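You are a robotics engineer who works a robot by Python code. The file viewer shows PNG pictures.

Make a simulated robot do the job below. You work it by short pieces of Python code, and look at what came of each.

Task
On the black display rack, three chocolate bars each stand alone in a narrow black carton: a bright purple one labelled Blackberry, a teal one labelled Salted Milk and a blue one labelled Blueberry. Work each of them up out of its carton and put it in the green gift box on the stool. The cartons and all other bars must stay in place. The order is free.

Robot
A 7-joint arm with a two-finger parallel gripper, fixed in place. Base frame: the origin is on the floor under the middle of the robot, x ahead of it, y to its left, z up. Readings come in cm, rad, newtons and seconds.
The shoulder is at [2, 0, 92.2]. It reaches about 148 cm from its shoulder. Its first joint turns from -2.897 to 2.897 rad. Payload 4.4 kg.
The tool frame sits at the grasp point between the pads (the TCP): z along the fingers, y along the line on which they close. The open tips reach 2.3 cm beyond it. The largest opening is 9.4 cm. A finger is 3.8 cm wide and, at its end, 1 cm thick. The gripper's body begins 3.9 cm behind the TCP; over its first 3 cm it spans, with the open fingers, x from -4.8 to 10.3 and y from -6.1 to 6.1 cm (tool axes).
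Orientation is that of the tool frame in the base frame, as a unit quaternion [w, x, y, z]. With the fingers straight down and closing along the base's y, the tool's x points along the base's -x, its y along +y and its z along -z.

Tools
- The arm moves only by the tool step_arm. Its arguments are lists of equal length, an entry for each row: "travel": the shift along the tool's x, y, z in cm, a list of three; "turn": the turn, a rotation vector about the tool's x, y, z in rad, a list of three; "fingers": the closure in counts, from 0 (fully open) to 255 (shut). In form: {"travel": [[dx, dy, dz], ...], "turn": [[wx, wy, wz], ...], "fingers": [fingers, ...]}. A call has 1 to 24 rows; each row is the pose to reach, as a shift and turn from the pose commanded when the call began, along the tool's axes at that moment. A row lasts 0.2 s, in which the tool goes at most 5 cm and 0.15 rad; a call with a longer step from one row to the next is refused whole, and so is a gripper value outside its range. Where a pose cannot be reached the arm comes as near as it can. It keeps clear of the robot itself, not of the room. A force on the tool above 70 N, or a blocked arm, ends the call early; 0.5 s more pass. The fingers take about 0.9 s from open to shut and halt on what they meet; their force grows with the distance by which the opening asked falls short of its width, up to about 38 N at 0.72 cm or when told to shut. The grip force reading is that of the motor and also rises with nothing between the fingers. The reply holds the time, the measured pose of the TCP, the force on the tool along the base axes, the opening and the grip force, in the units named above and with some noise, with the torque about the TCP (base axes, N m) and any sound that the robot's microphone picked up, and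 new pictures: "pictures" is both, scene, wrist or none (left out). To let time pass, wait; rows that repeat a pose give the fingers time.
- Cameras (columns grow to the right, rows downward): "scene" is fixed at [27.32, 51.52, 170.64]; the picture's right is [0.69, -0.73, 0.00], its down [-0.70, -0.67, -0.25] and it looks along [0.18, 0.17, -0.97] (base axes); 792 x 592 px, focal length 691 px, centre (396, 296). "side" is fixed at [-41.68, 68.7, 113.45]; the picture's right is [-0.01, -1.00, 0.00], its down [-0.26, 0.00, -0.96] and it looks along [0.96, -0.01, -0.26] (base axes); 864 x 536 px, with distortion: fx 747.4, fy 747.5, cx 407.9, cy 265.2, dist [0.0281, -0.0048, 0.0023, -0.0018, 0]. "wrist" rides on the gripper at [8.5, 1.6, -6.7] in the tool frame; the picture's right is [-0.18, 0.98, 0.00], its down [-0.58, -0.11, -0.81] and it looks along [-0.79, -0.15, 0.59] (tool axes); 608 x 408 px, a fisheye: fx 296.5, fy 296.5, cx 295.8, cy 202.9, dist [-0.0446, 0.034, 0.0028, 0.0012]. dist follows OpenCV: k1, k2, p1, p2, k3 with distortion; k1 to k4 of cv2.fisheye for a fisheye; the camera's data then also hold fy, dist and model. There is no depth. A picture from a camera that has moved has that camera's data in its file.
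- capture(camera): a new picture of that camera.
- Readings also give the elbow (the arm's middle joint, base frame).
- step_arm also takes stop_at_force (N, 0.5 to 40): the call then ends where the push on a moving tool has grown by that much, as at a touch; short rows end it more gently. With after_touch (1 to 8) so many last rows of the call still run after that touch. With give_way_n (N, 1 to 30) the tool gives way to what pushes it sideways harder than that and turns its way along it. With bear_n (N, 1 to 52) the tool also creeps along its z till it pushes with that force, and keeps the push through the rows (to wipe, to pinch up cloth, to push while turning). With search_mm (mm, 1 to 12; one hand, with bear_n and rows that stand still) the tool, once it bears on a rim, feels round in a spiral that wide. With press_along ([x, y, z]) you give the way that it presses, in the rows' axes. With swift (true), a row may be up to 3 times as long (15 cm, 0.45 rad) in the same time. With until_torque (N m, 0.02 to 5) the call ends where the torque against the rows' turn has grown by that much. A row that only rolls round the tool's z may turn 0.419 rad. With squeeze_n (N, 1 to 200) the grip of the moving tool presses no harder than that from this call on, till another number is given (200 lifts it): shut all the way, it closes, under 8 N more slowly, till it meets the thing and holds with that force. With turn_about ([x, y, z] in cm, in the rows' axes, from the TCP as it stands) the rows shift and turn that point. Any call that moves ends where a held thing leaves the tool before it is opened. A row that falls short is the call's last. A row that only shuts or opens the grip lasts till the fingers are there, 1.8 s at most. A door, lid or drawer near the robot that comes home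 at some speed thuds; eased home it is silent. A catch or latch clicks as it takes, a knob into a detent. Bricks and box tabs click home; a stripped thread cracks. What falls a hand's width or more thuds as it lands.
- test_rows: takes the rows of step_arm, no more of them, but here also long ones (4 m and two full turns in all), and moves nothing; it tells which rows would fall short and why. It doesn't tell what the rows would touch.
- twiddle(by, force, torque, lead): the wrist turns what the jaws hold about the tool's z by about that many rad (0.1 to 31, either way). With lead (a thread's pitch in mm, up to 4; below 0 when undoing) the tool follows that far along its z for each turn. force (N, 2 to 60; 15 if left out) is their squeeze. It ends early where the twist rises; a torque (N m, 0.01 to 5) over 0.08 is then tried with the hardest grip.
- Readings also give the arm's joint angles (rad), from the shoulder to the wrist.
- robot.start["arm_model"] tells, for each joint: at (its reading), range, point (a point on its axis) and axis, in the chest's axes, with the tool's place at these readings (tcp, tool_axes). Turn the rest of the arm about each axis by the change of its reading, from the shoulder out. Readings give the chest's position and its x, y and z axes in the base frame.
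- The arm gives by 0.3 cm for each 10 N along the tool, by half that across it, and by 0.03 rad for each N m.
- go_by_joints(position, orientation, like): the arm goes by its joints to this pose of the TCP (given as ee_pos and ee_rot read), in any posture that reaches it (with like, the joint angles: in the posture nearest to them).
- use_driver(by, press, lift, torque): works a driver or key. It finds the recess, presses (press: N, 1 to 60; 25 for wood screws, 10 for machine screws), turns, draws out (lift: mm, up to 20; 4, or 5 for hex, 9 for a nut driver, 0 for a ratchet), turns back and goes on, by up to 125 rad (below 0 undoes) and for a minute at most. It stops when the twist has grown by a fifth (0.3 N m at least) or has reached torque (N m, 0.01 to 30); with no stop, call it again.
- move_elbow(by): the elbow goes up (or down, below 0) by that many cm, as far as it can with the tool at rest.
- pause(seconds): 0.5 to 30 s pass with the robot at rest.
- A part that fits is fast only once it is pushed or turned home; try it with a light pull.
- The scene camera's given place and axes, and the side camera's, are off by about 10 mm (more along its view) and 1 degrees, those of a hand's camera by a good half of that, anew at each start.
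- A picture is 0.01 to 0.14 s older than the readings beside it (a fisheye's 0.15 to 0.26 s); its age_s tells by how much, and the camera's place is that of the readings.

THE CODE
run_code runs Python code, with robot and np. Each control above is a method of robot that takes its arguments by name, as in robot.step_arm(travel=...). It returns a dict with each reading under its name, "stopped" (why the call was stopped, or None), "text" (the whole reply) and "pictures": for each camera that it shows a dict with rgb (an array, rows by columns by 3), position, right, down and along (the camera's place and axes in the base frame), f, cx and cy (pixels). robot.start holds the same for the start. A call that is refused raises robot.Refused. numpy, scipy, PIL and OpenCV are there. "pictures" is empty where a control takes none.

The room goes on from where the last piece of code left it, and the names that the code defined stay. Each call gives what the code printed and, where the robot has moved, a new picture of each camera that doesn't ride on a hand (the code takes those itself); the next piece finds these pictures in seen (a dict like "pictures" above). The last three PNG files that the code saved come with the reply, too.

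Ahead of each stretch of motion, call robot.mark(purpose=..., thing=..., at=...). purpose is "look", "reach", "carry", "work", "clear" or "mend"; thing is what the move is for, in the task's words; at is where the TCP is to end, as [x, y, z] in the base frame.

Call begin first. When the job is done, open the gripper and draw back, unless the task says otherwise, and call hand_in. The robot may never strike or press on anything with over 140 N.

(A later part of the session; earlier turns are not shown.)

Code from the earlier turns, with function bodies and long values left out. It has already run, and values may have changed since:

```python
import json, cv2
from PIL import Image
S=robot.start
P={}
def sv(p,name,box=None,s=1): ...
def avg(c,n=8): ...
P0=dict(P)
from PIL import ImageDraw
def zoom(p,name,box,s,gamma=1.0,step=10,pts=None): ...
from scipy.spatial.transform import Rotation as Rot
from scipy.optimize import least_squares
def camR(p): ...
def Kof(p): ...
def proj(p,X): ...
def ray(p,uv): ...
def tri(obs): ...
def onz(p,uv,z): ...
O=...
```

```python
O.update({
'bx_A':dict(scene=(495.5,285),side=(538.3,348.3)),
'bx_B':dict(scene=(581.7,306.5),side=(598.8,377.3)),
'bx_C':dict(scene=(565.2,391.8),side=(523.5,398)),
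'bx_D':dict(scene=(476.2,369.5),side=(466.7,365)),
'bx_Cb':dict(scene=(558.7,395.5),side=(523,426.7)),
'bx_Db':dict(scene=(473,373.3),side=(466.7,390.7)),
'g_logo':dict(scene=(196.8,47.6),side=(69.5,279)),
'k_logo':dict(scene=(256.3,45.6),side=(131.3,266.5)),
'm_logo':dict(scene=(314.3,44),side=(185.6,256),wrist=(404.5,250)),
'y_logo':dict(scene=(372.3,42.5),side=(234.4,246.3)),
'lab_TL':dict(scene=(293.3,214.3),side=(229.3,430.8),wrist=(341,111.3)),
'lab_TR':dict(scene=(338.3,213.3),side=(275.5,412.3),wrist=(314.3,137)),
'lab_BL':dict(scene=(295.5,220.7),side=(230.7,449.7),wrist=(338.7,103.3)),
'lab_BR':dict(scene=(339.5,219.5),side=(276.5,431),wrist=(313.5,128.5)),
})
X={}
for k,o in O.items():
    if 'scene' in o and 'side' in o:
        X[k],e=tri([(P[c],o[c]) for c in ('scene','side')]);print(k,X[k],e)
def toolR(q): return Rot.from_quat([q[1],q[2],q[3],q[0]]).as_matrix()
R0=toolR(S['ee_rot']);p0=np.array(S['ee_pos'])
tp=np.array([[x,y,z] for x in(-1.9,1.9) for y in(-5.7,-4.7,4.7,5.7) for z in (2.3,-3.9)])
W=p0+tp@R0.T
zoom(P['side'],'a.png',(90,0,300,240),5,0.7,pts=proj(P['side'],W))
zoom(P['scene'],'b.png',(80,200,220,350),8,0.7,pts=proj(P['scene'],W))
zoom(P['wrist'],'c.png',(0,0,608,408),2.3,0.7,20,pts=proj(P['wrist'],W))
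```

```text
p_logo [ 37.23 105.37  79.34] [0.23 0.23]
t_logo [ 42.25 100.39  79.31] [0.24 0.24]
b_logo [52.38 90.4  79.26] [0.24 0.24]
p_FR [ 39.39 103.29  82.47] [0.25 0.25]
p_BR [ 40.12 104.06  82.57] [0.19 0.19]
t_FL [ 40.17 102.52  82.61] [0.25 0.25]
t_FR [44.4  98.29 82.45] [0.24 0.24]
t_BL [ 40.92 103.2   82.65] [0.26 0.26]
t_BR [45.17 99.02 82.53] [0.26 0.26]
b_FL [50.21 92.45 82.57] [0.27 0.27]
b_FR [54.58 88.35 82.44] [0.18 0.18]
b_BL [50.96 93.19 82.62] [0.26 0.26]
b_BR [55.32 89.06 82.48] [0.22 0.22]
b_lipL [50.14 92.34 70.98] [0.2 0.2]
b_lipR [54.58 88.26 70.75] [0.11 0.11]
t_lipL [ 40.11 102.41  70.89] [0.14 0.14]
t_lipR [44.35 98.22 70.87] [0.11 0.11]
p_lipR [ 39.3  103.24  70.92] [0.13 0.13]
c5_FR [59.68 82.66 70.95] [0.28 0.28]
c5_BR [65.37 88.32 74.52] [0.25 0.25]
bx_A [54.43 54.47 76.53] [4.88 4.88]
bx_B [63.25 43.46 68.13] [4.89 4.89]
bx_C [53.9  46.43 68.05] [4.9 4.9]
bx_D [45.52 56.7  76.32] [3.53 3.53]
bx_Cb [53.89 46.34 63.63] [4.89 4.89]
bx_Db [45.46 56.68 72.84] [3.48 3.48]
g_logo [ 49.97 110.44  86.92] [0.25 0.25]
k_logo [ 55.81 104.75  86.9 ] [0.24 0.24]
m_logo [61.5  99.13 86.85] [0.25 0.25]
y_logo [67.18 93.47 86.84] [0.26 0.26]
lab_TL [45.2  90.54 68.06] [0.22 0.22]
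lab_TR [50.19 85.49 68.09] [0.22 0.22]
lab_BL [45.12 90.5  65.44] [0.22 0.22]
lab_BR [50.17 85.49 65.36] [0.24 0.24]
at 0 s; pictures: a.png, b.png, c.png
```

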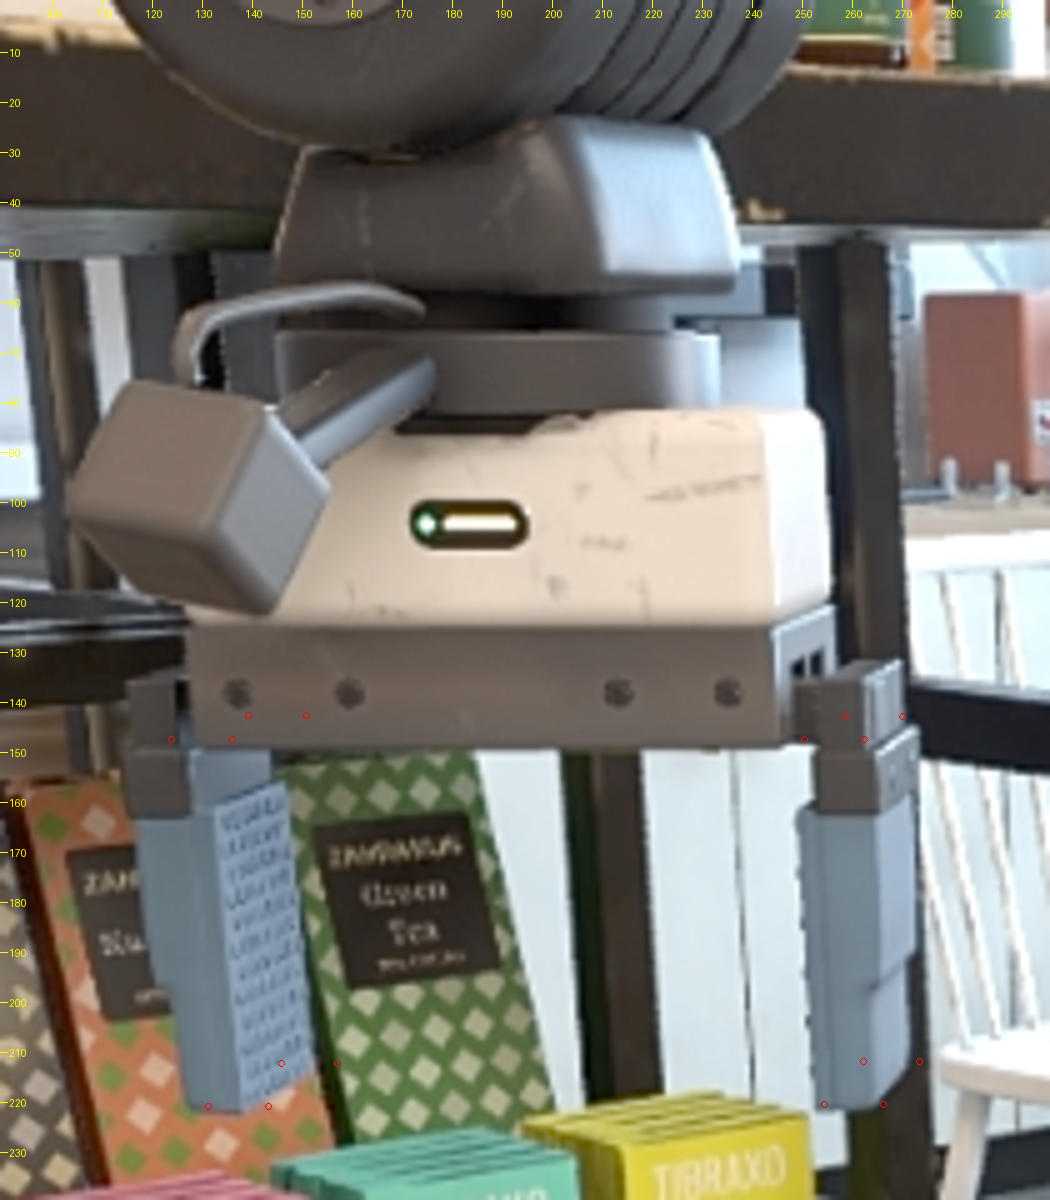

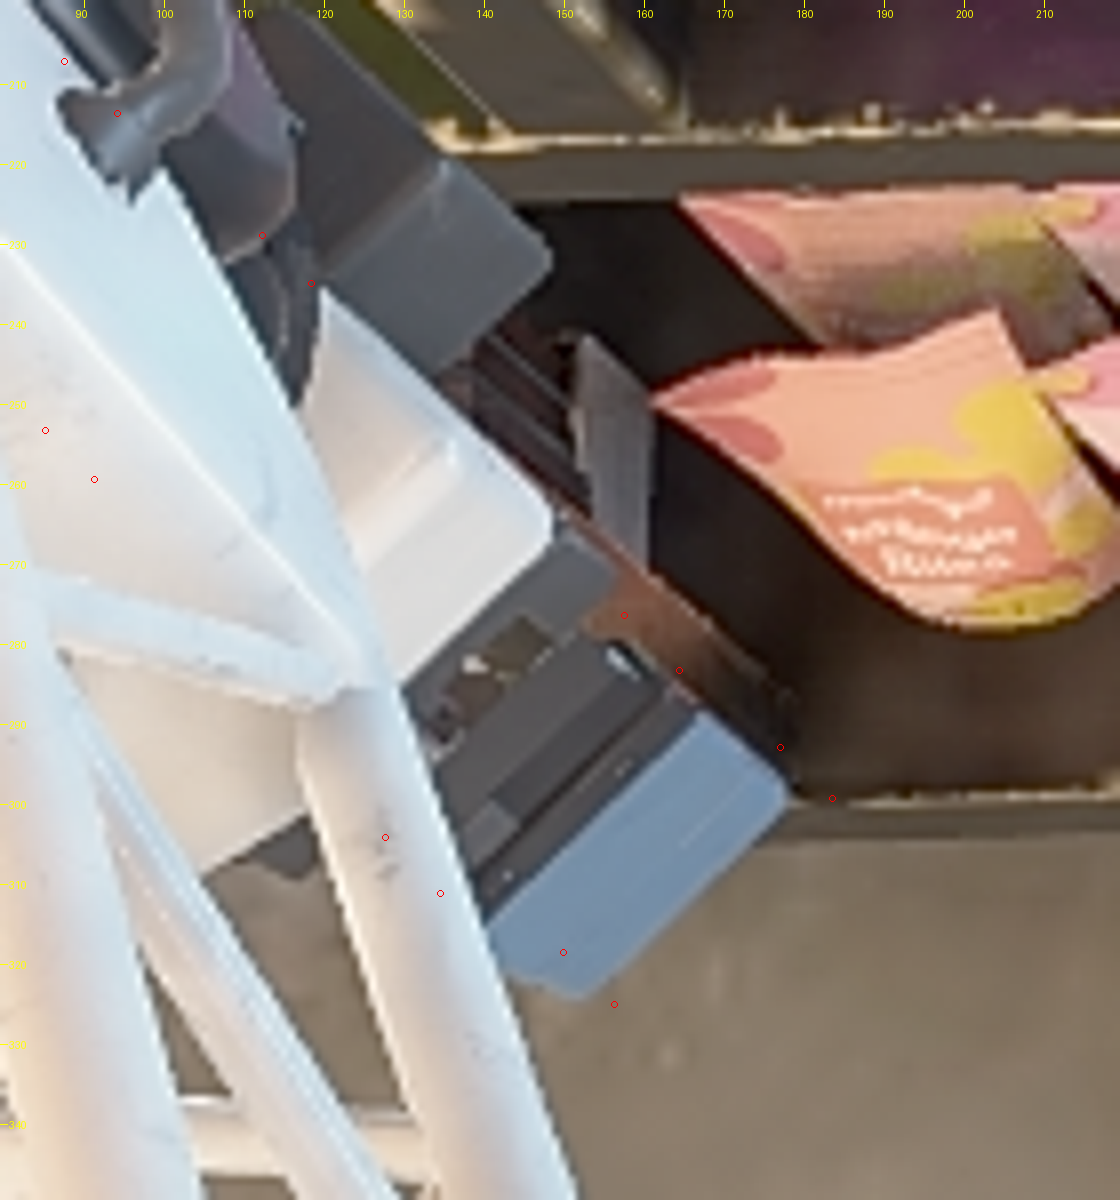

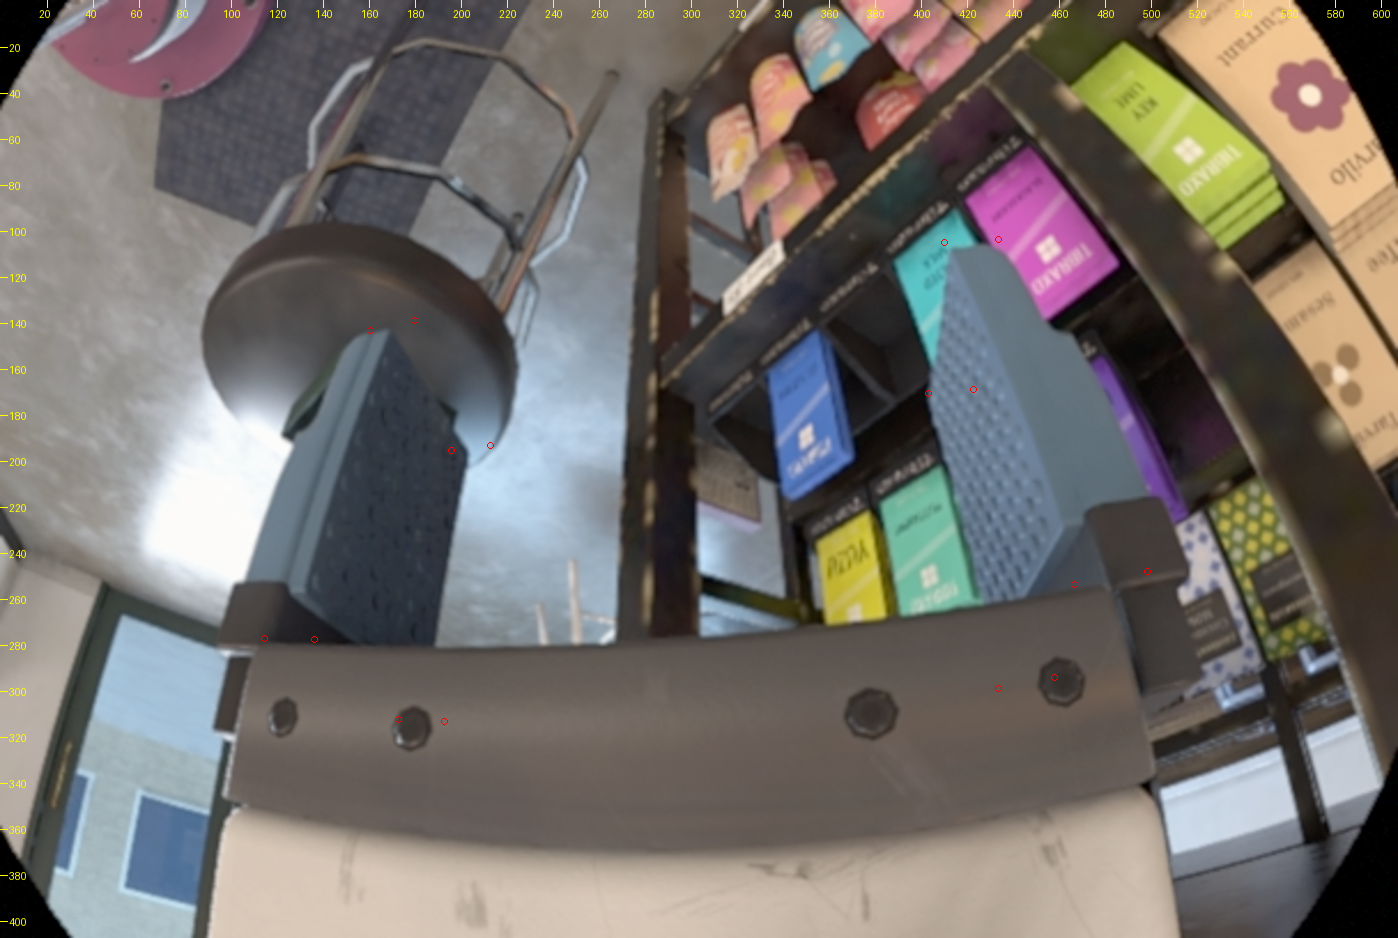

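```python
O.update({
'bx_A':dict(scene=(495.5,285),side=(466.7,365)),
'bx_B':dict(scene=(581.7,306.5),side=(538.3,348.3)),
'bx_C':dict(scene=(565.2,391.8),side=(598.8,377.3)),
'bx_D':dict(scene=(476.2,369.5),side=(523.5,398)),
'bx_Cb':dict(scene=(558.7,395.5),side=(597.5,404.3)),
'bx_Db':dict(scene=(473,373.3),side=(523,426.7)),
'bx_Bi':dict(scene=(573,313),side=(537.5,371.5)),
})
for k,o in O.items():
    if k.startswith('bx'):
        X[k],e=tri([(P[c],o[c]) for c in ('scene','side')]);print(k,X[k],e)
for a,b in ['AB','BC','CD','DA']: print(a,b,np.linalg.norm(X['bx_'+a]-X['bx_'+b]))
zoom(P['side'],'a.png',(0,0,380,130),3.6,0.5)
zoom(P['side'],'b.png',(0,380,380,536),3.6,0.5)
zoom(P['scene'],'c.png',(0,0,470,130),3,0.5)
```

```text
bx_A [57.31 59.34 71.69] [0.25 0.25]
bx_B [63.55 47.97 71.7 ] [0.23 0.23]
bx_C [52.19 41.77 71.96] [0.18 0.18]
bx_D [45.87 53.06 71.96] [0.21 0.21]
bx_Cb [52.11 41.72 68.01] [0.19 0.19]
bx_Db [45.86 53.04 67.96] [0.27 0.27]
bx_Bi [63.15 48.09 68.12] [0.31 0.31]
A B 12.973963599051723
B C 12.95001173944684
C D 12.94466081679621
D A 13.045931826922319
at 0 s; pictures: a.png, b.png, c.png
```

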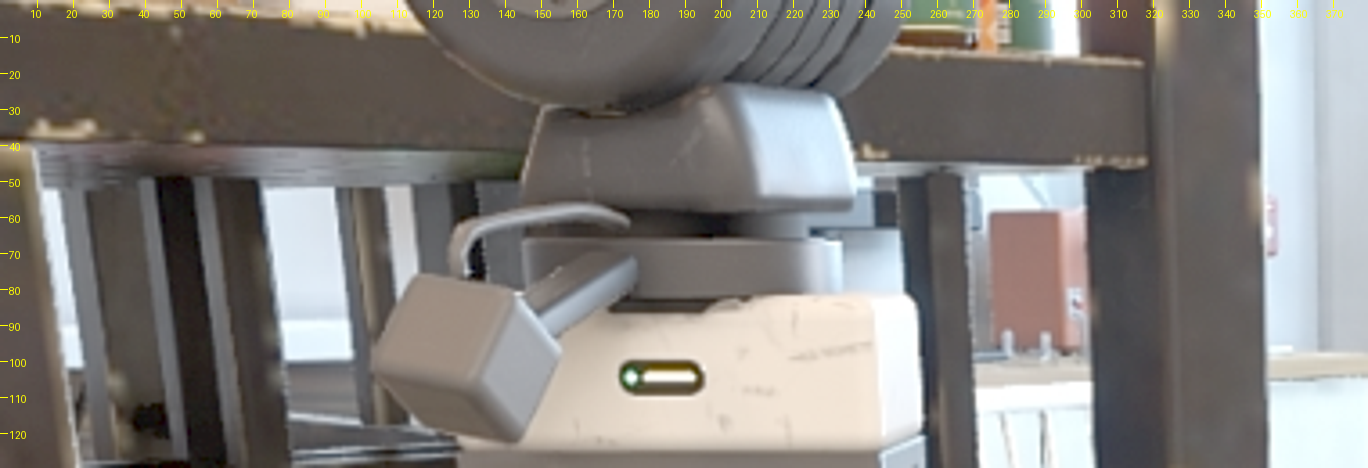

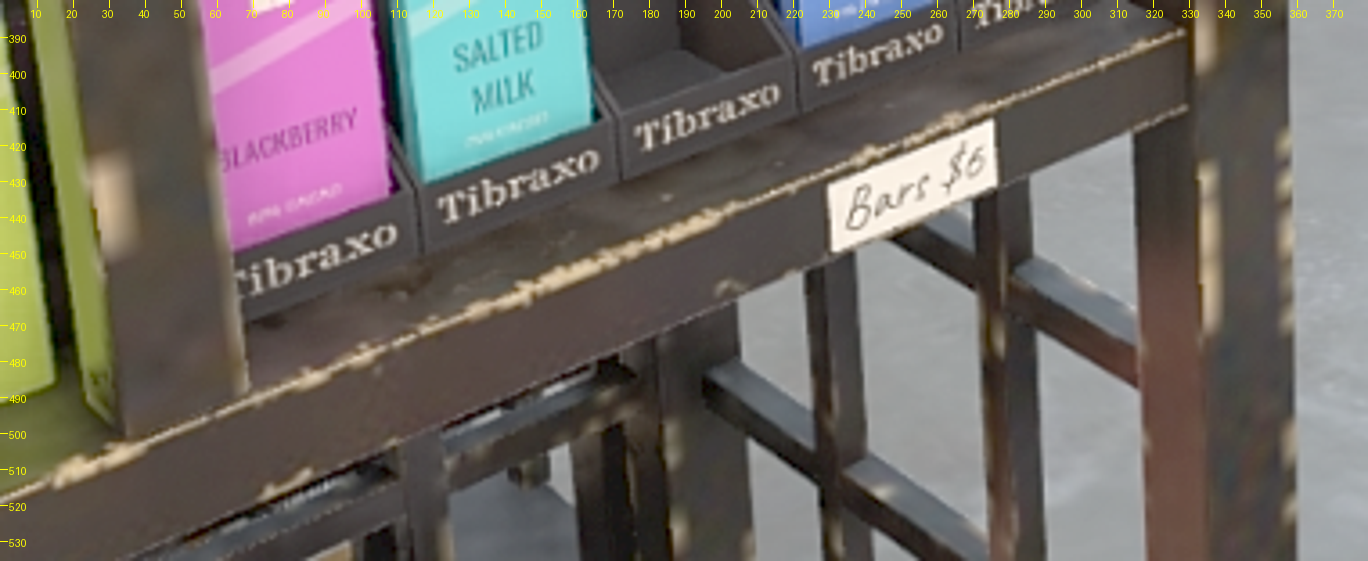

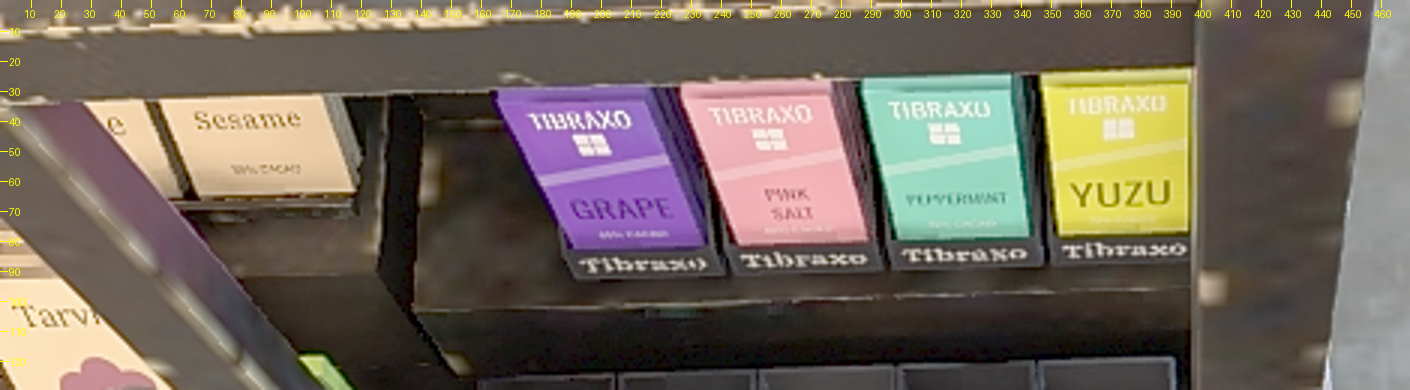

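```python
uu=X['b_FR']-X['p_FR'];uu[2]=0;uu/=np.linalg.norm(uu);nn=np.cross([0,0,1],uu);print(uu,nn,np.degrees(np.arctan2(nn[1],nn[0])))
org=(X['t_FL']+X['t_FR'])/2;org[2]=0
RK=np.array([uu,nn,[0,0,1]])
def rk(x): return (np.array(x)-org)@RK.T
def wr(x): return np.array(x,float)@RK+org
def onn(p,uv,n):
    d=ray(p,uv);t=(n-(p['position']-org)@nn)/(d@nn);return p['position']+d*t
for k in X: print(k,rk(X[k]))
sc,sd,wc=P['scene'],P['side'],P['wrist']
def T(a,b): 
    x,e=tri([(sc,a),(sd,b)]);return rk(x),e
print('post L foot FR',T((164.5,215),(68,489)),'FL',T((142,216),(35,501)))
print('post L back',rk(onz(sc,(165,197),68.2)))
print('shelf at R post',T((396.5,210.5),(329.5,388.5)))
print('upper shelf at R post low',T((397,22),(318.5,45)),'top',T((397,0.5),(317.5,16.5)))
print('carton5 floor back R',rk(onn(sd,(272.5,364),7.6)),rk(onn(sc,(370,138.3),7.6)))
print('carton5 foot FR',rk(onn(sd,(305.5,380.5),-0.35)))
print('R post',rk(onn(sd,(331,388),-6)),rk(onn(sd,(357,388),-6)),rk(onz(sc,(397.5,309.5),0)),rk(onz(sc,(417,309),0)))
print('cacao t',rk(onn(sd,(140.3,415.5),0)),'b',rk(onn(sd,(240.5,380.6),0)))
print('grape top',rk(onn(sd,(92,250),12.5)),'cacao',rk(onn(sd,(76,336),12.5)),'lip',rk(onn(sd,(76,342),12.5)))
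print('riser',T((138,103),(0,0))[0], rk(onn(sc,(138,103),9)))
zoom(P['wrist'],'a.png',(440,0,608,130),8,0.7)
zoom(P['side'],'b.png',(0,300,120,520),5,0.7)
```

```text
[ 0.71 -0.7   0.  ] [ 0.7   0.71 -0.  ] 45.46709892639698
p_logo [-7.08 -0.01 79.34]
t_logo [-0.02 -0.04 79.31]
b_logo [14.21 -0.05 79.26]
p_FR [-4.09  0.03 82.47]
p_BR [-4.1   1.09 82.57]
t_FL [-2.99  0.02 82.61]
t_FR [ 2.99 -0.02 82.45]
t_BL [-2.94  1.04 82.65]
t_BR [ 3.03  1.04 82.53]
b_FL [11.23 -0.11 82.57]
b_FR [17.22  0.03 82.44]
b_BL [11.25  0.94 82.62]
b_BR [17.25  1.05 82.48]
b_lipL [11.25 -0.24 70.98]
b_lipR [17.28 -0.04 70.75]
t_lipL [-2.95 -0.1  70.89]
t_lipR [ 3.   -0.12 70.87]
p_lipR [-4.12 -0.07 70.92]
c5_FR [24.85 -0.45 70.95]
c5_BR [24.93  7.57 74.52]
bx_A [ 39.5  -18.74  71.69]
bx_B [ 51.93 -22.46  71.7 ]
bx_C [ 48.19 -34.85  71.96]
bx_D [ 35.76 -31.23  71.96]
bx_Cb [ 48.16 -34.95  68.01]
bx_Db [ 35.77 -31.26  67.96]
g_logo [-1.57 12.54 86.92]
k_logo [ 6.6  12.58 86.9 ]
m_logo [14.6  12.56 86.85]
y_logo [22.61 12.51 86.84]
lab_TL [ 8.99 -4.99 68.06]
lab_TR [16.1  -5.09 68.09]
lab_BL [ 8.97 -5.07 65.44]
lab_BR [16.08 -5.1  65.36]
bx_Bi [ 51.56 -22.66  68.12]
post L foot FR (array([-11.01,  -4.71,  68.79]), array([0.3, 0.3])) FL (array([-14.42,  -4.84,  69.01]), array([0.32, 0.32]))
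post L back [-11.54  -1.2   68.2 ]
shelf at R post (array([25.35, -5.18, 68.5 ]), array([0.3, 0.3]))
upper shelf at R post low (array([ 25.31,  -5.23, 115.46]), array([0.22, 0.22])) top (array([ 25.24,  -5.45, 118.81]), array([0.13, 0.13]))
carton5 floor back R [25.19  7.6  68.51] [21.31  7.6  68.72]
carton5 foot FR [25.24 -0.35 68.2 ]
R post [25.32 -6.   68.76] [30.25 -6.   67.13] [25.46 -4.64  0.  ] [30.41 -4.69  0.  ]
cacao t [ 0.19  0.   71.62] b [14.5   0.   71.56]
grape top [ 1.85 12.5  89.96] cacao [-1.41 12.5  79.13] lip [-1.49 12.5  78.33]
riser [ -5.62  -8.38 115.08] [-12.39   9.    79.36]
at 0 s; pictures: a.png, b.png
```

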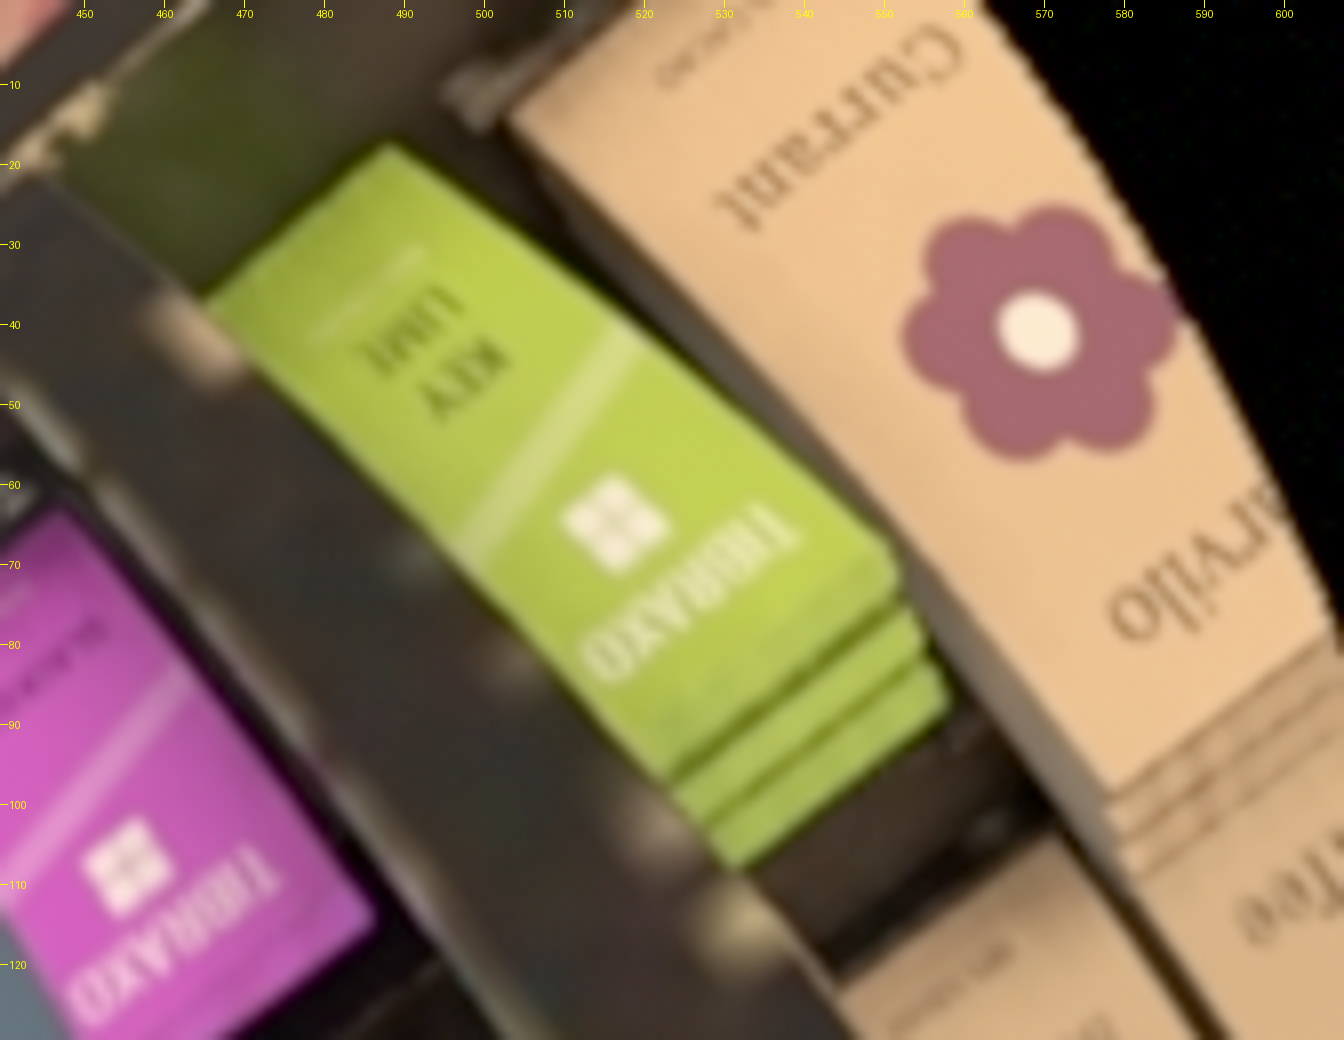

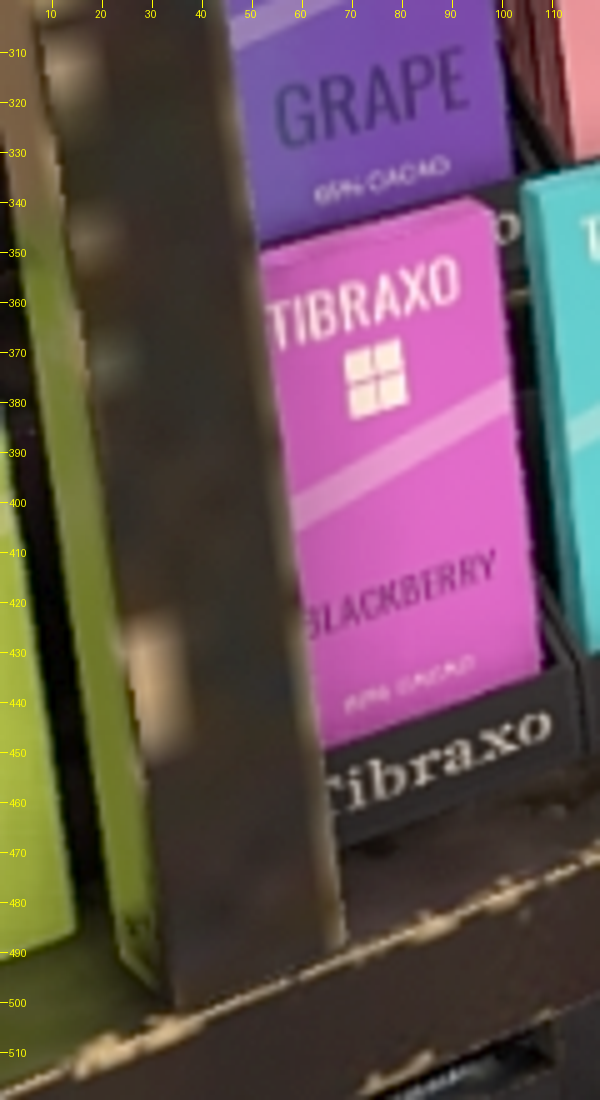

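```python
x,e=tri([(sc,(135,219.5)),(sd,(249,63.5))]);print('motor corner tool',(x-p0)@R0,e)
zoom(P['wrist'],'a.png',(85,125,235,365),5.5,0.55)
zoom(P['wrist'],'b.png',(355,95,535,355),5.5,0.55)
zoom(P['scene'],'c.png',(0,110,260,592),2.8,0.8,20)
```

```text
motor corner tool [ -4.35  -3.24 -10.91] [0.59 0.59]
at 0 s; pictures: a.png, b.png, c.png
```

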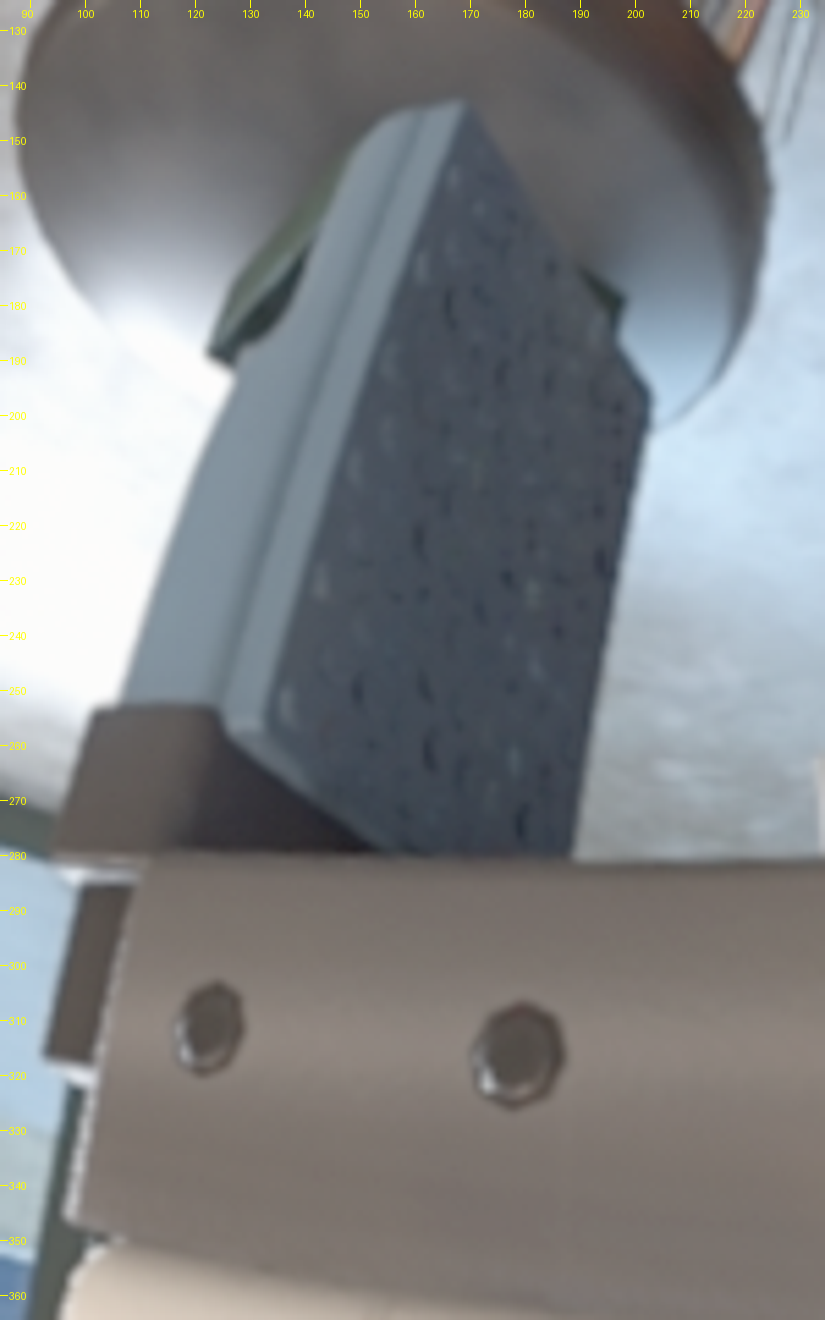

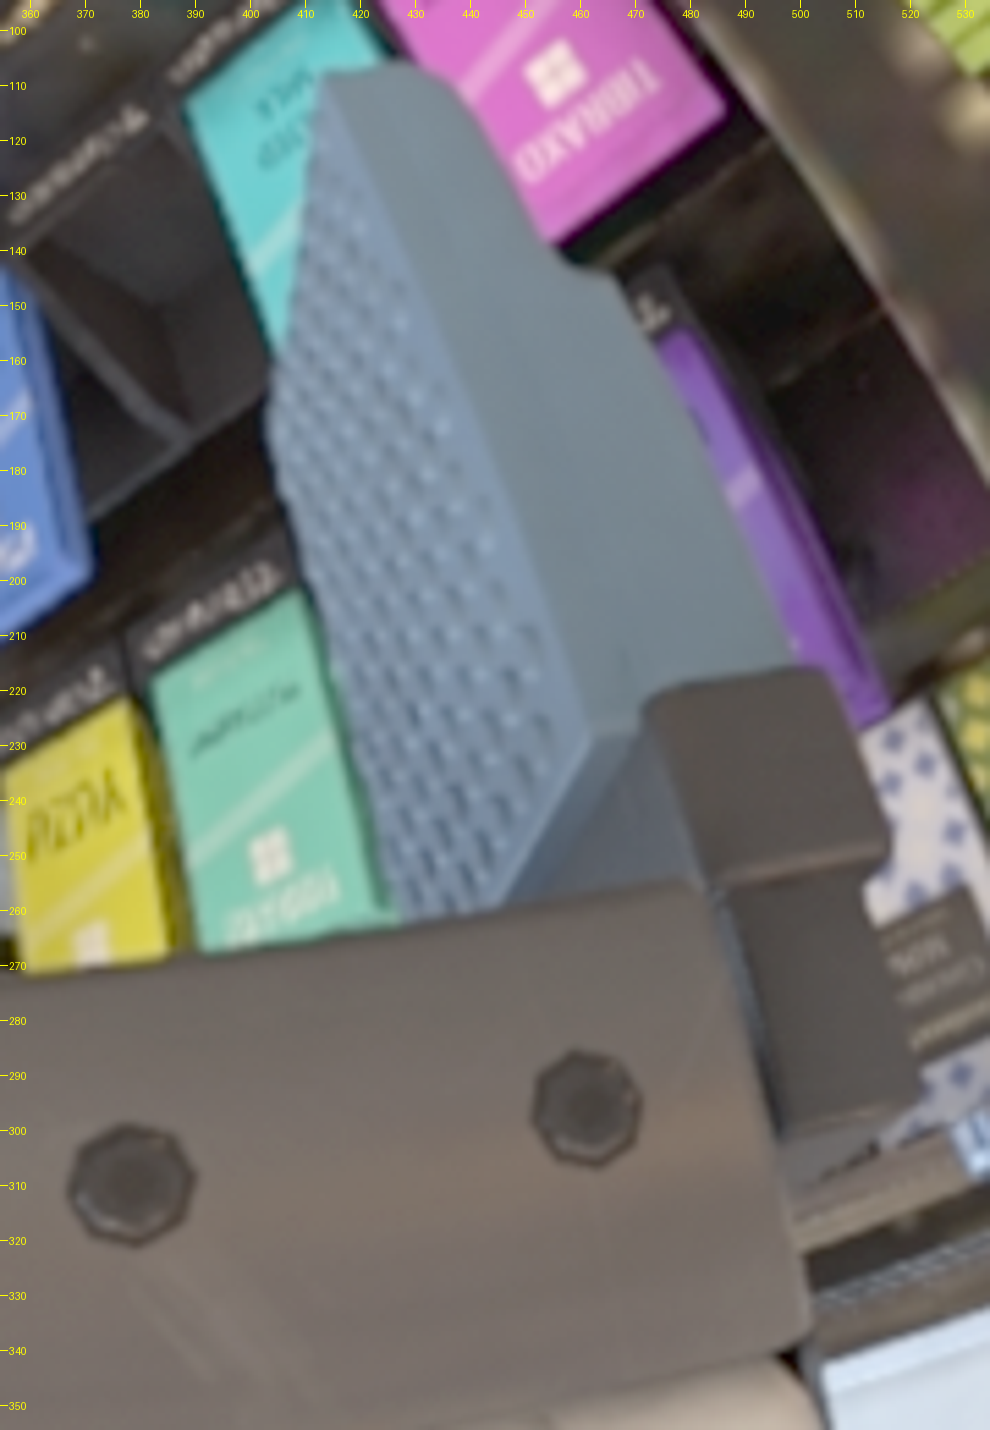

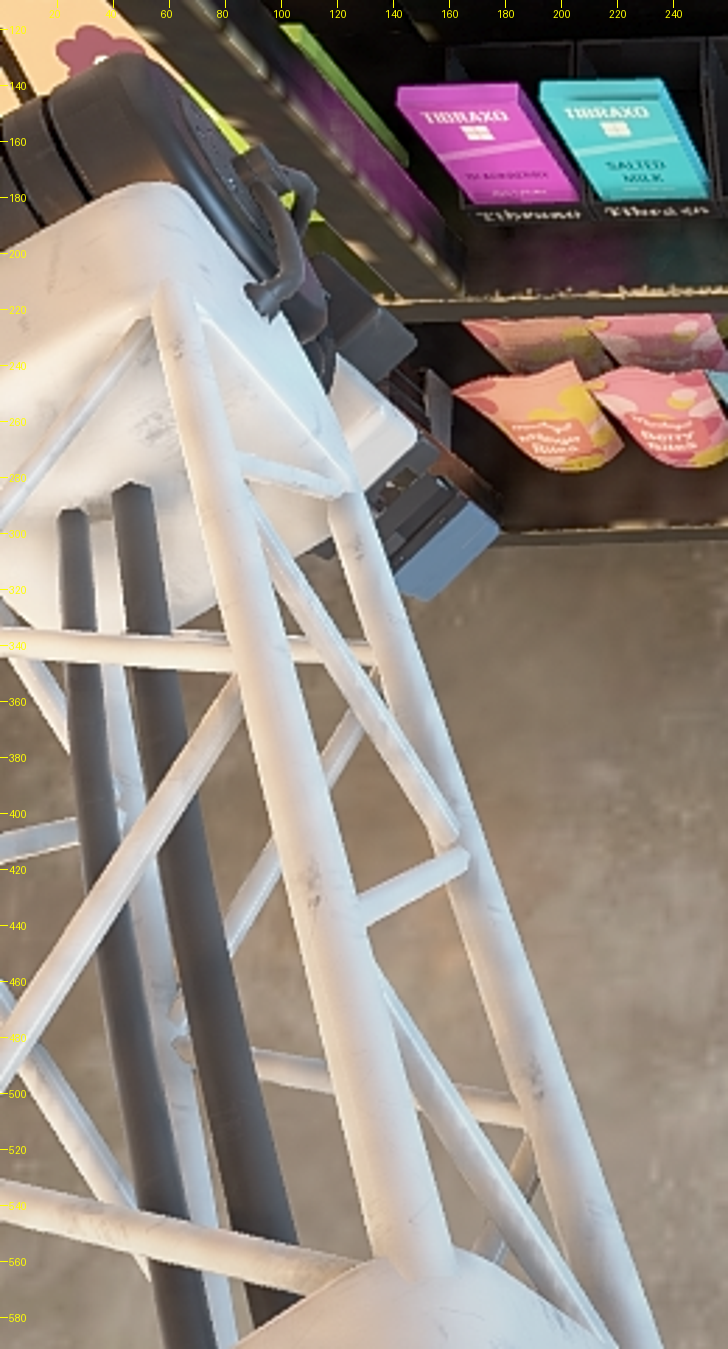

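```python
def corr(p,d):
    q=dict(p);Rc=camR(p);u_,_,v_=np.linalg.svd(Rc);Rc=u_@v_
    q['position']=p['position']+Rc@d[:3];Rn=Rc@Rot.from_rotvec(d[3:]).as_matrix()
    q['right'],q['down'],q['along']=Rn.T;return q
# nominal wrist cam in tool frame
WT=dict(P0['wrist']);WT['position']=(P0['wrist']['position']-p0)@R0
for k in('right','down','along'):WT[k]=P0['wrist'][k]@R0
print(WT['position'],WT['right'],WT['down'],WT['along'])
O['m_logo']['wrist']=(403.3,250.2);O['bx_A']['wrist']=(198.5,179);O['bx_C']['wrist']=(121.8,189)
O['y_logo']['wrist']=(371,267)
V={'scene':('scene',P0['scene']),'side':('side',P0['side']),'wrist':('wrist',P0['wrist'])}
# tool features: name -> init (x,y,z), mirrored in y
TF={'b1':[2.3,2.25,-4.7],'b2':[2.3,4.1,-4.7],'tipN':[1.9,4.8,2.3],'tipF':[-1.9,4.8,2.3],'padN':[1.9,4.8,-2.6]}
TO=[('b1',-1,'wrist',(178.7,316.3)),('b1',1,'wrist',(378.3,309.8)),('b2',-1,'wrist',(122.4,311.4)),('b2',1,'wrist',(461,295.8)),
('tipN',-1,'wrist',(169,142.5)),('tipN',1,'wrist',(412.3,107.3)),('tipF',-1,'wrist',(203.5,196.5)),('tipF',1,'wrist',(402.3,171)),
('padN',-1,'wrist',(132,259.5)),('padN',1,'wrist',(462,229)),
('b1',-1,'side',(213.2,138.1)),('b1',1,'side',(159.3,138.2)),('b2',-1,'side',(235,138)),('b2',1,'side',(137,138.3)),
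('tipN',1,'side',(137.5,222)),('tipN',-1,'side',(252.5,221.5)),('tipF',1,'side',(152,213.5)),('padN',1,'side',(132,163.5)),('padN',-1,'side',(248.7,163))]
TPOSE={'side':(p0,R0),'scene':(p0,R0)}
def BA():
    names=[k for k in O if len(O[k])>=2];tn=list(TF)
    x0=np.r_[np.zeros(18),np.concatenate([tri([(V[c][1],uv) for c,uv in O[k].items()])[0] for k in names]),np.concatenate([TF[k] for k in tn])]
    ci={'scene':0,'side':6,'wrist':12}
    def un(x): return {c:x[i:i+6] for c,i in ci.items()},dict(zip(names,x[18:18+3*len(names)].reshape(-1,3))),dict(zip(tn,x[18+3*len(names):].reshape(-1,3)))
    def f(x,verbose=False):
        D,Xs,Ts=un(x);r=[]
        for v,(c,p) in V.items():
            ks=[k for k in names if v in O[k]]
            if not ks: continue
            e=proj(corr(p,D[c]),[Xs[k] for k in ks])-np.array([O[k][v] for k in ks]);r+=list(e.ravel()/(0.7 if c=='wrist' else 0.35))
            if verbose: print(v,'rms',np.sqrt((e**2).mean()).round(2),[(k,ee.round(1)) for k,ee in zip(ks,e) if np.abs(ee).max()>1.3])
        for k,s,v,uv in TO:
            t=Ts[k]*[1,s,1]
            if v=='wrist': e=proj(corr(WT,D['wrist']),t)[0]-uv
            else: e=proj(corr(V[v][1],D[V[v][0]]),TPOSE[v][0]+TPOSE[v][1]@t)[0]-uv
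            r+=list(e/0.7)
            if verbose and np.abs(e).max()>1: print(k,s,v,e)
        for c in ci:
            s=.55 if c=='wrist' else 1.
            r+=list(D[c][:3]/(np.array([.6,.6,1.])*s))+list(D[c][3:]/(0.011*s))
        r+=[(Ts['tipN'][0]-1.9)/.1,(Ts['tipN'][0]+Ts['tipF'][0])/.03,(Ts['tipN'][0]-Ts['padN'][0])/.02,(Ts['tipN'][2]-2.3)/.06,(Ts['tipN'][2]-Ts['tipF'][2])/.02,(Ts['tipN'][1]-Ts['tipF'][1])/.02,(Ts['tipN'][1]-Ts['padN'][1])/.02,(Ts['tipN'][1]-4.75)/.1]
        for g in (['bx_A','bx_B','bx_C','bx_D'],['p_logo','t_logo','b_logo'],['g_logo','k_logo','m_logo','y_logo']):
            z=np.array([Xs[k][2] for k in g]);r+=list((z-z.mean())/.03)
        for a,b in (('t_FL','t_lipL'),('t_FR','t_lipR'),('b_FL','b_lipL'),('b_FR','b_lipR'),('p_FR','p_lipR')): r+=list((Xs[a]-Xs[b])[:2]/.15)
        return np.array(r)
    s=least_squares(f,x0,loss='soft_l1',f_scale=2);f(s.x,True)
    return un(s.x)
D,XS,TS=BA()
for c in D:print(c,D[c][:3],np.degrees(D[c][3:]))
print(TS)
for k in XS:print(k,XS[k],rk(XS[k]))
```

```text
[ 8.59  1.55 -6.7 ] [-0.18  0.98  0.  ] [-0.58 -0.11 -0.81] [-0.79 -0.15  0.59]
scene rms 0.22 []
side rms 0.24 []
wrist rms 2.16 [('p_BR', array([-2.4,  1. ])), ('b_FL', array([-1.6,  0. ])), ('bx_A', array([-2.9, 13.7]))]
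tipF 1 wrist [1.08 0.97]
padN 1 side [ 0.01 -2.06]
padN -1 side [ 0.16 -2.  ]
scene [0.78 0.81 0.23] [ 0.29 -0.12  0.26]
side [-0.08  0.4   0.45] [0.46 0.22 0.24]
wrist [ 0.01 -0.29  0.45] [-0.56  0.89  0.27]
{'b1': array([ 2.63,  2.17, -4.8 ]), 'b2': array([ 2.65,  3.94, -4.81]), 'tipN': array([1.83, 4.78, 2.28]), 'tipF': array([-1.83,  4.77,  2.28]), 'padN': array([ 1.83,  4.79, -2.86])}
p_logo [ 37.52 104.73  79.71] [-6.43 -0.26 79.71]
t_logo [42.48 99.75 79.7 ] [ 0.6  -0.33 79.7 ]
b_logo [52.52 89.76 79.7 ] [14.76 -0.41 79.7 ]
p_FR [ 39.64 102.64  82.82] [-3.46 -0.26 82.82]
p_BR [ 40.36 103.44  82.92] [-3.5   0.81 82.92]
p_BL [ 36.09 107.47  83.13] [-9.37  0.69 83.13]
t_FL [ 40.41 101.87  82.96] [-2.36 -0.27 82.96]
t_FR [44.61 97.65 82.82] [ 3.59 -0.34 82.82]
t_BL [ 41.16 102.55  83.  ] [-2.31  0.74 83.  ]
t_BR [45.38 98.37 82.9 ] [ 3.63  0.72 82.9 ]
b_FL [50.37 91.81 82.96] [11.79 -0.46 82.96]
b_FR [54.68 87.69 82.86] [17.75 -0.37 82.86]
b_BL [51.13 92.54 83.03] [11.82  0.59 83.03]
b_BR [55.42 88.39 82.93] [17.79  0.64 82.93]
b_lipL [50.32 91.73 71.48] [11.81 -0.55 71.48]
b_lipR [54.67 87.64 71.29] [17.78 -0.41 71.29]
t_lipL [ 40.38 101.8   71.36] [-2.34 -0.35 71.36]
t_lipR [44.56 97.6  71.37] [ 3.59 -0.4  71.37]
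p_lipR [ 39.57 102.62  71.38] [-3.49 -0.32 71.38]
p_lipL [ 35.35 106.68  71.49] [-9.35 -0.39 71.49]
c5_FR [59.73 82.04 71.51] [25.32 -0.86 71.51]
c5_BR [65.39 87.62 75.12] [25.43  7.09 75.12]
bx_A [57.25 58.9  72.24] [ 39.77 -19.09  72.24]
bx_B [63.39 47.58 72.26] [ 52.09 -22.86  72.26]
bx_C [52.21 41.44 72.28] [ 48.42 -35.08  72.28]
bx_D [45.97 52.7  72.28] [ 36.09 -31.43  72.28]
bx_Cb [52.08 41.43 68.45] [ 48.34 -35.18  68.45]
bx_Db [45.93 52.68 68.35] [ 36.07 -31.46  68.35]
g_logo [ 50.18 109.7   87.32] [-0.89 12.17 87.32]
k_logo [ 55.97 104.    87.33] [ 7.23 12.17 87.33]
m_logo [61.59 98.36 87.32] [15.2  12.08 87.32]
y_logo [67.2  92.7  87.33] [23.16 11.99 87.33]
lab_TL [45.39 89.97 68.55] [ 9.53 -5.26 68.55]
lab_TR [50.33 84.91 68.62] [16.6  -5.4  68.62]
lab_BL [45.33 89.93 65.97] [ 9.52 -5.33 65.97]
lab_BR [50.32 84.91 65.92] [16.6  -5.41 65.92]
bx_Bi [63.01 47.72 68.68] [ 51.73 -23.02  68.68]
at 0 s; pictures: none, as the robot has not moved
```

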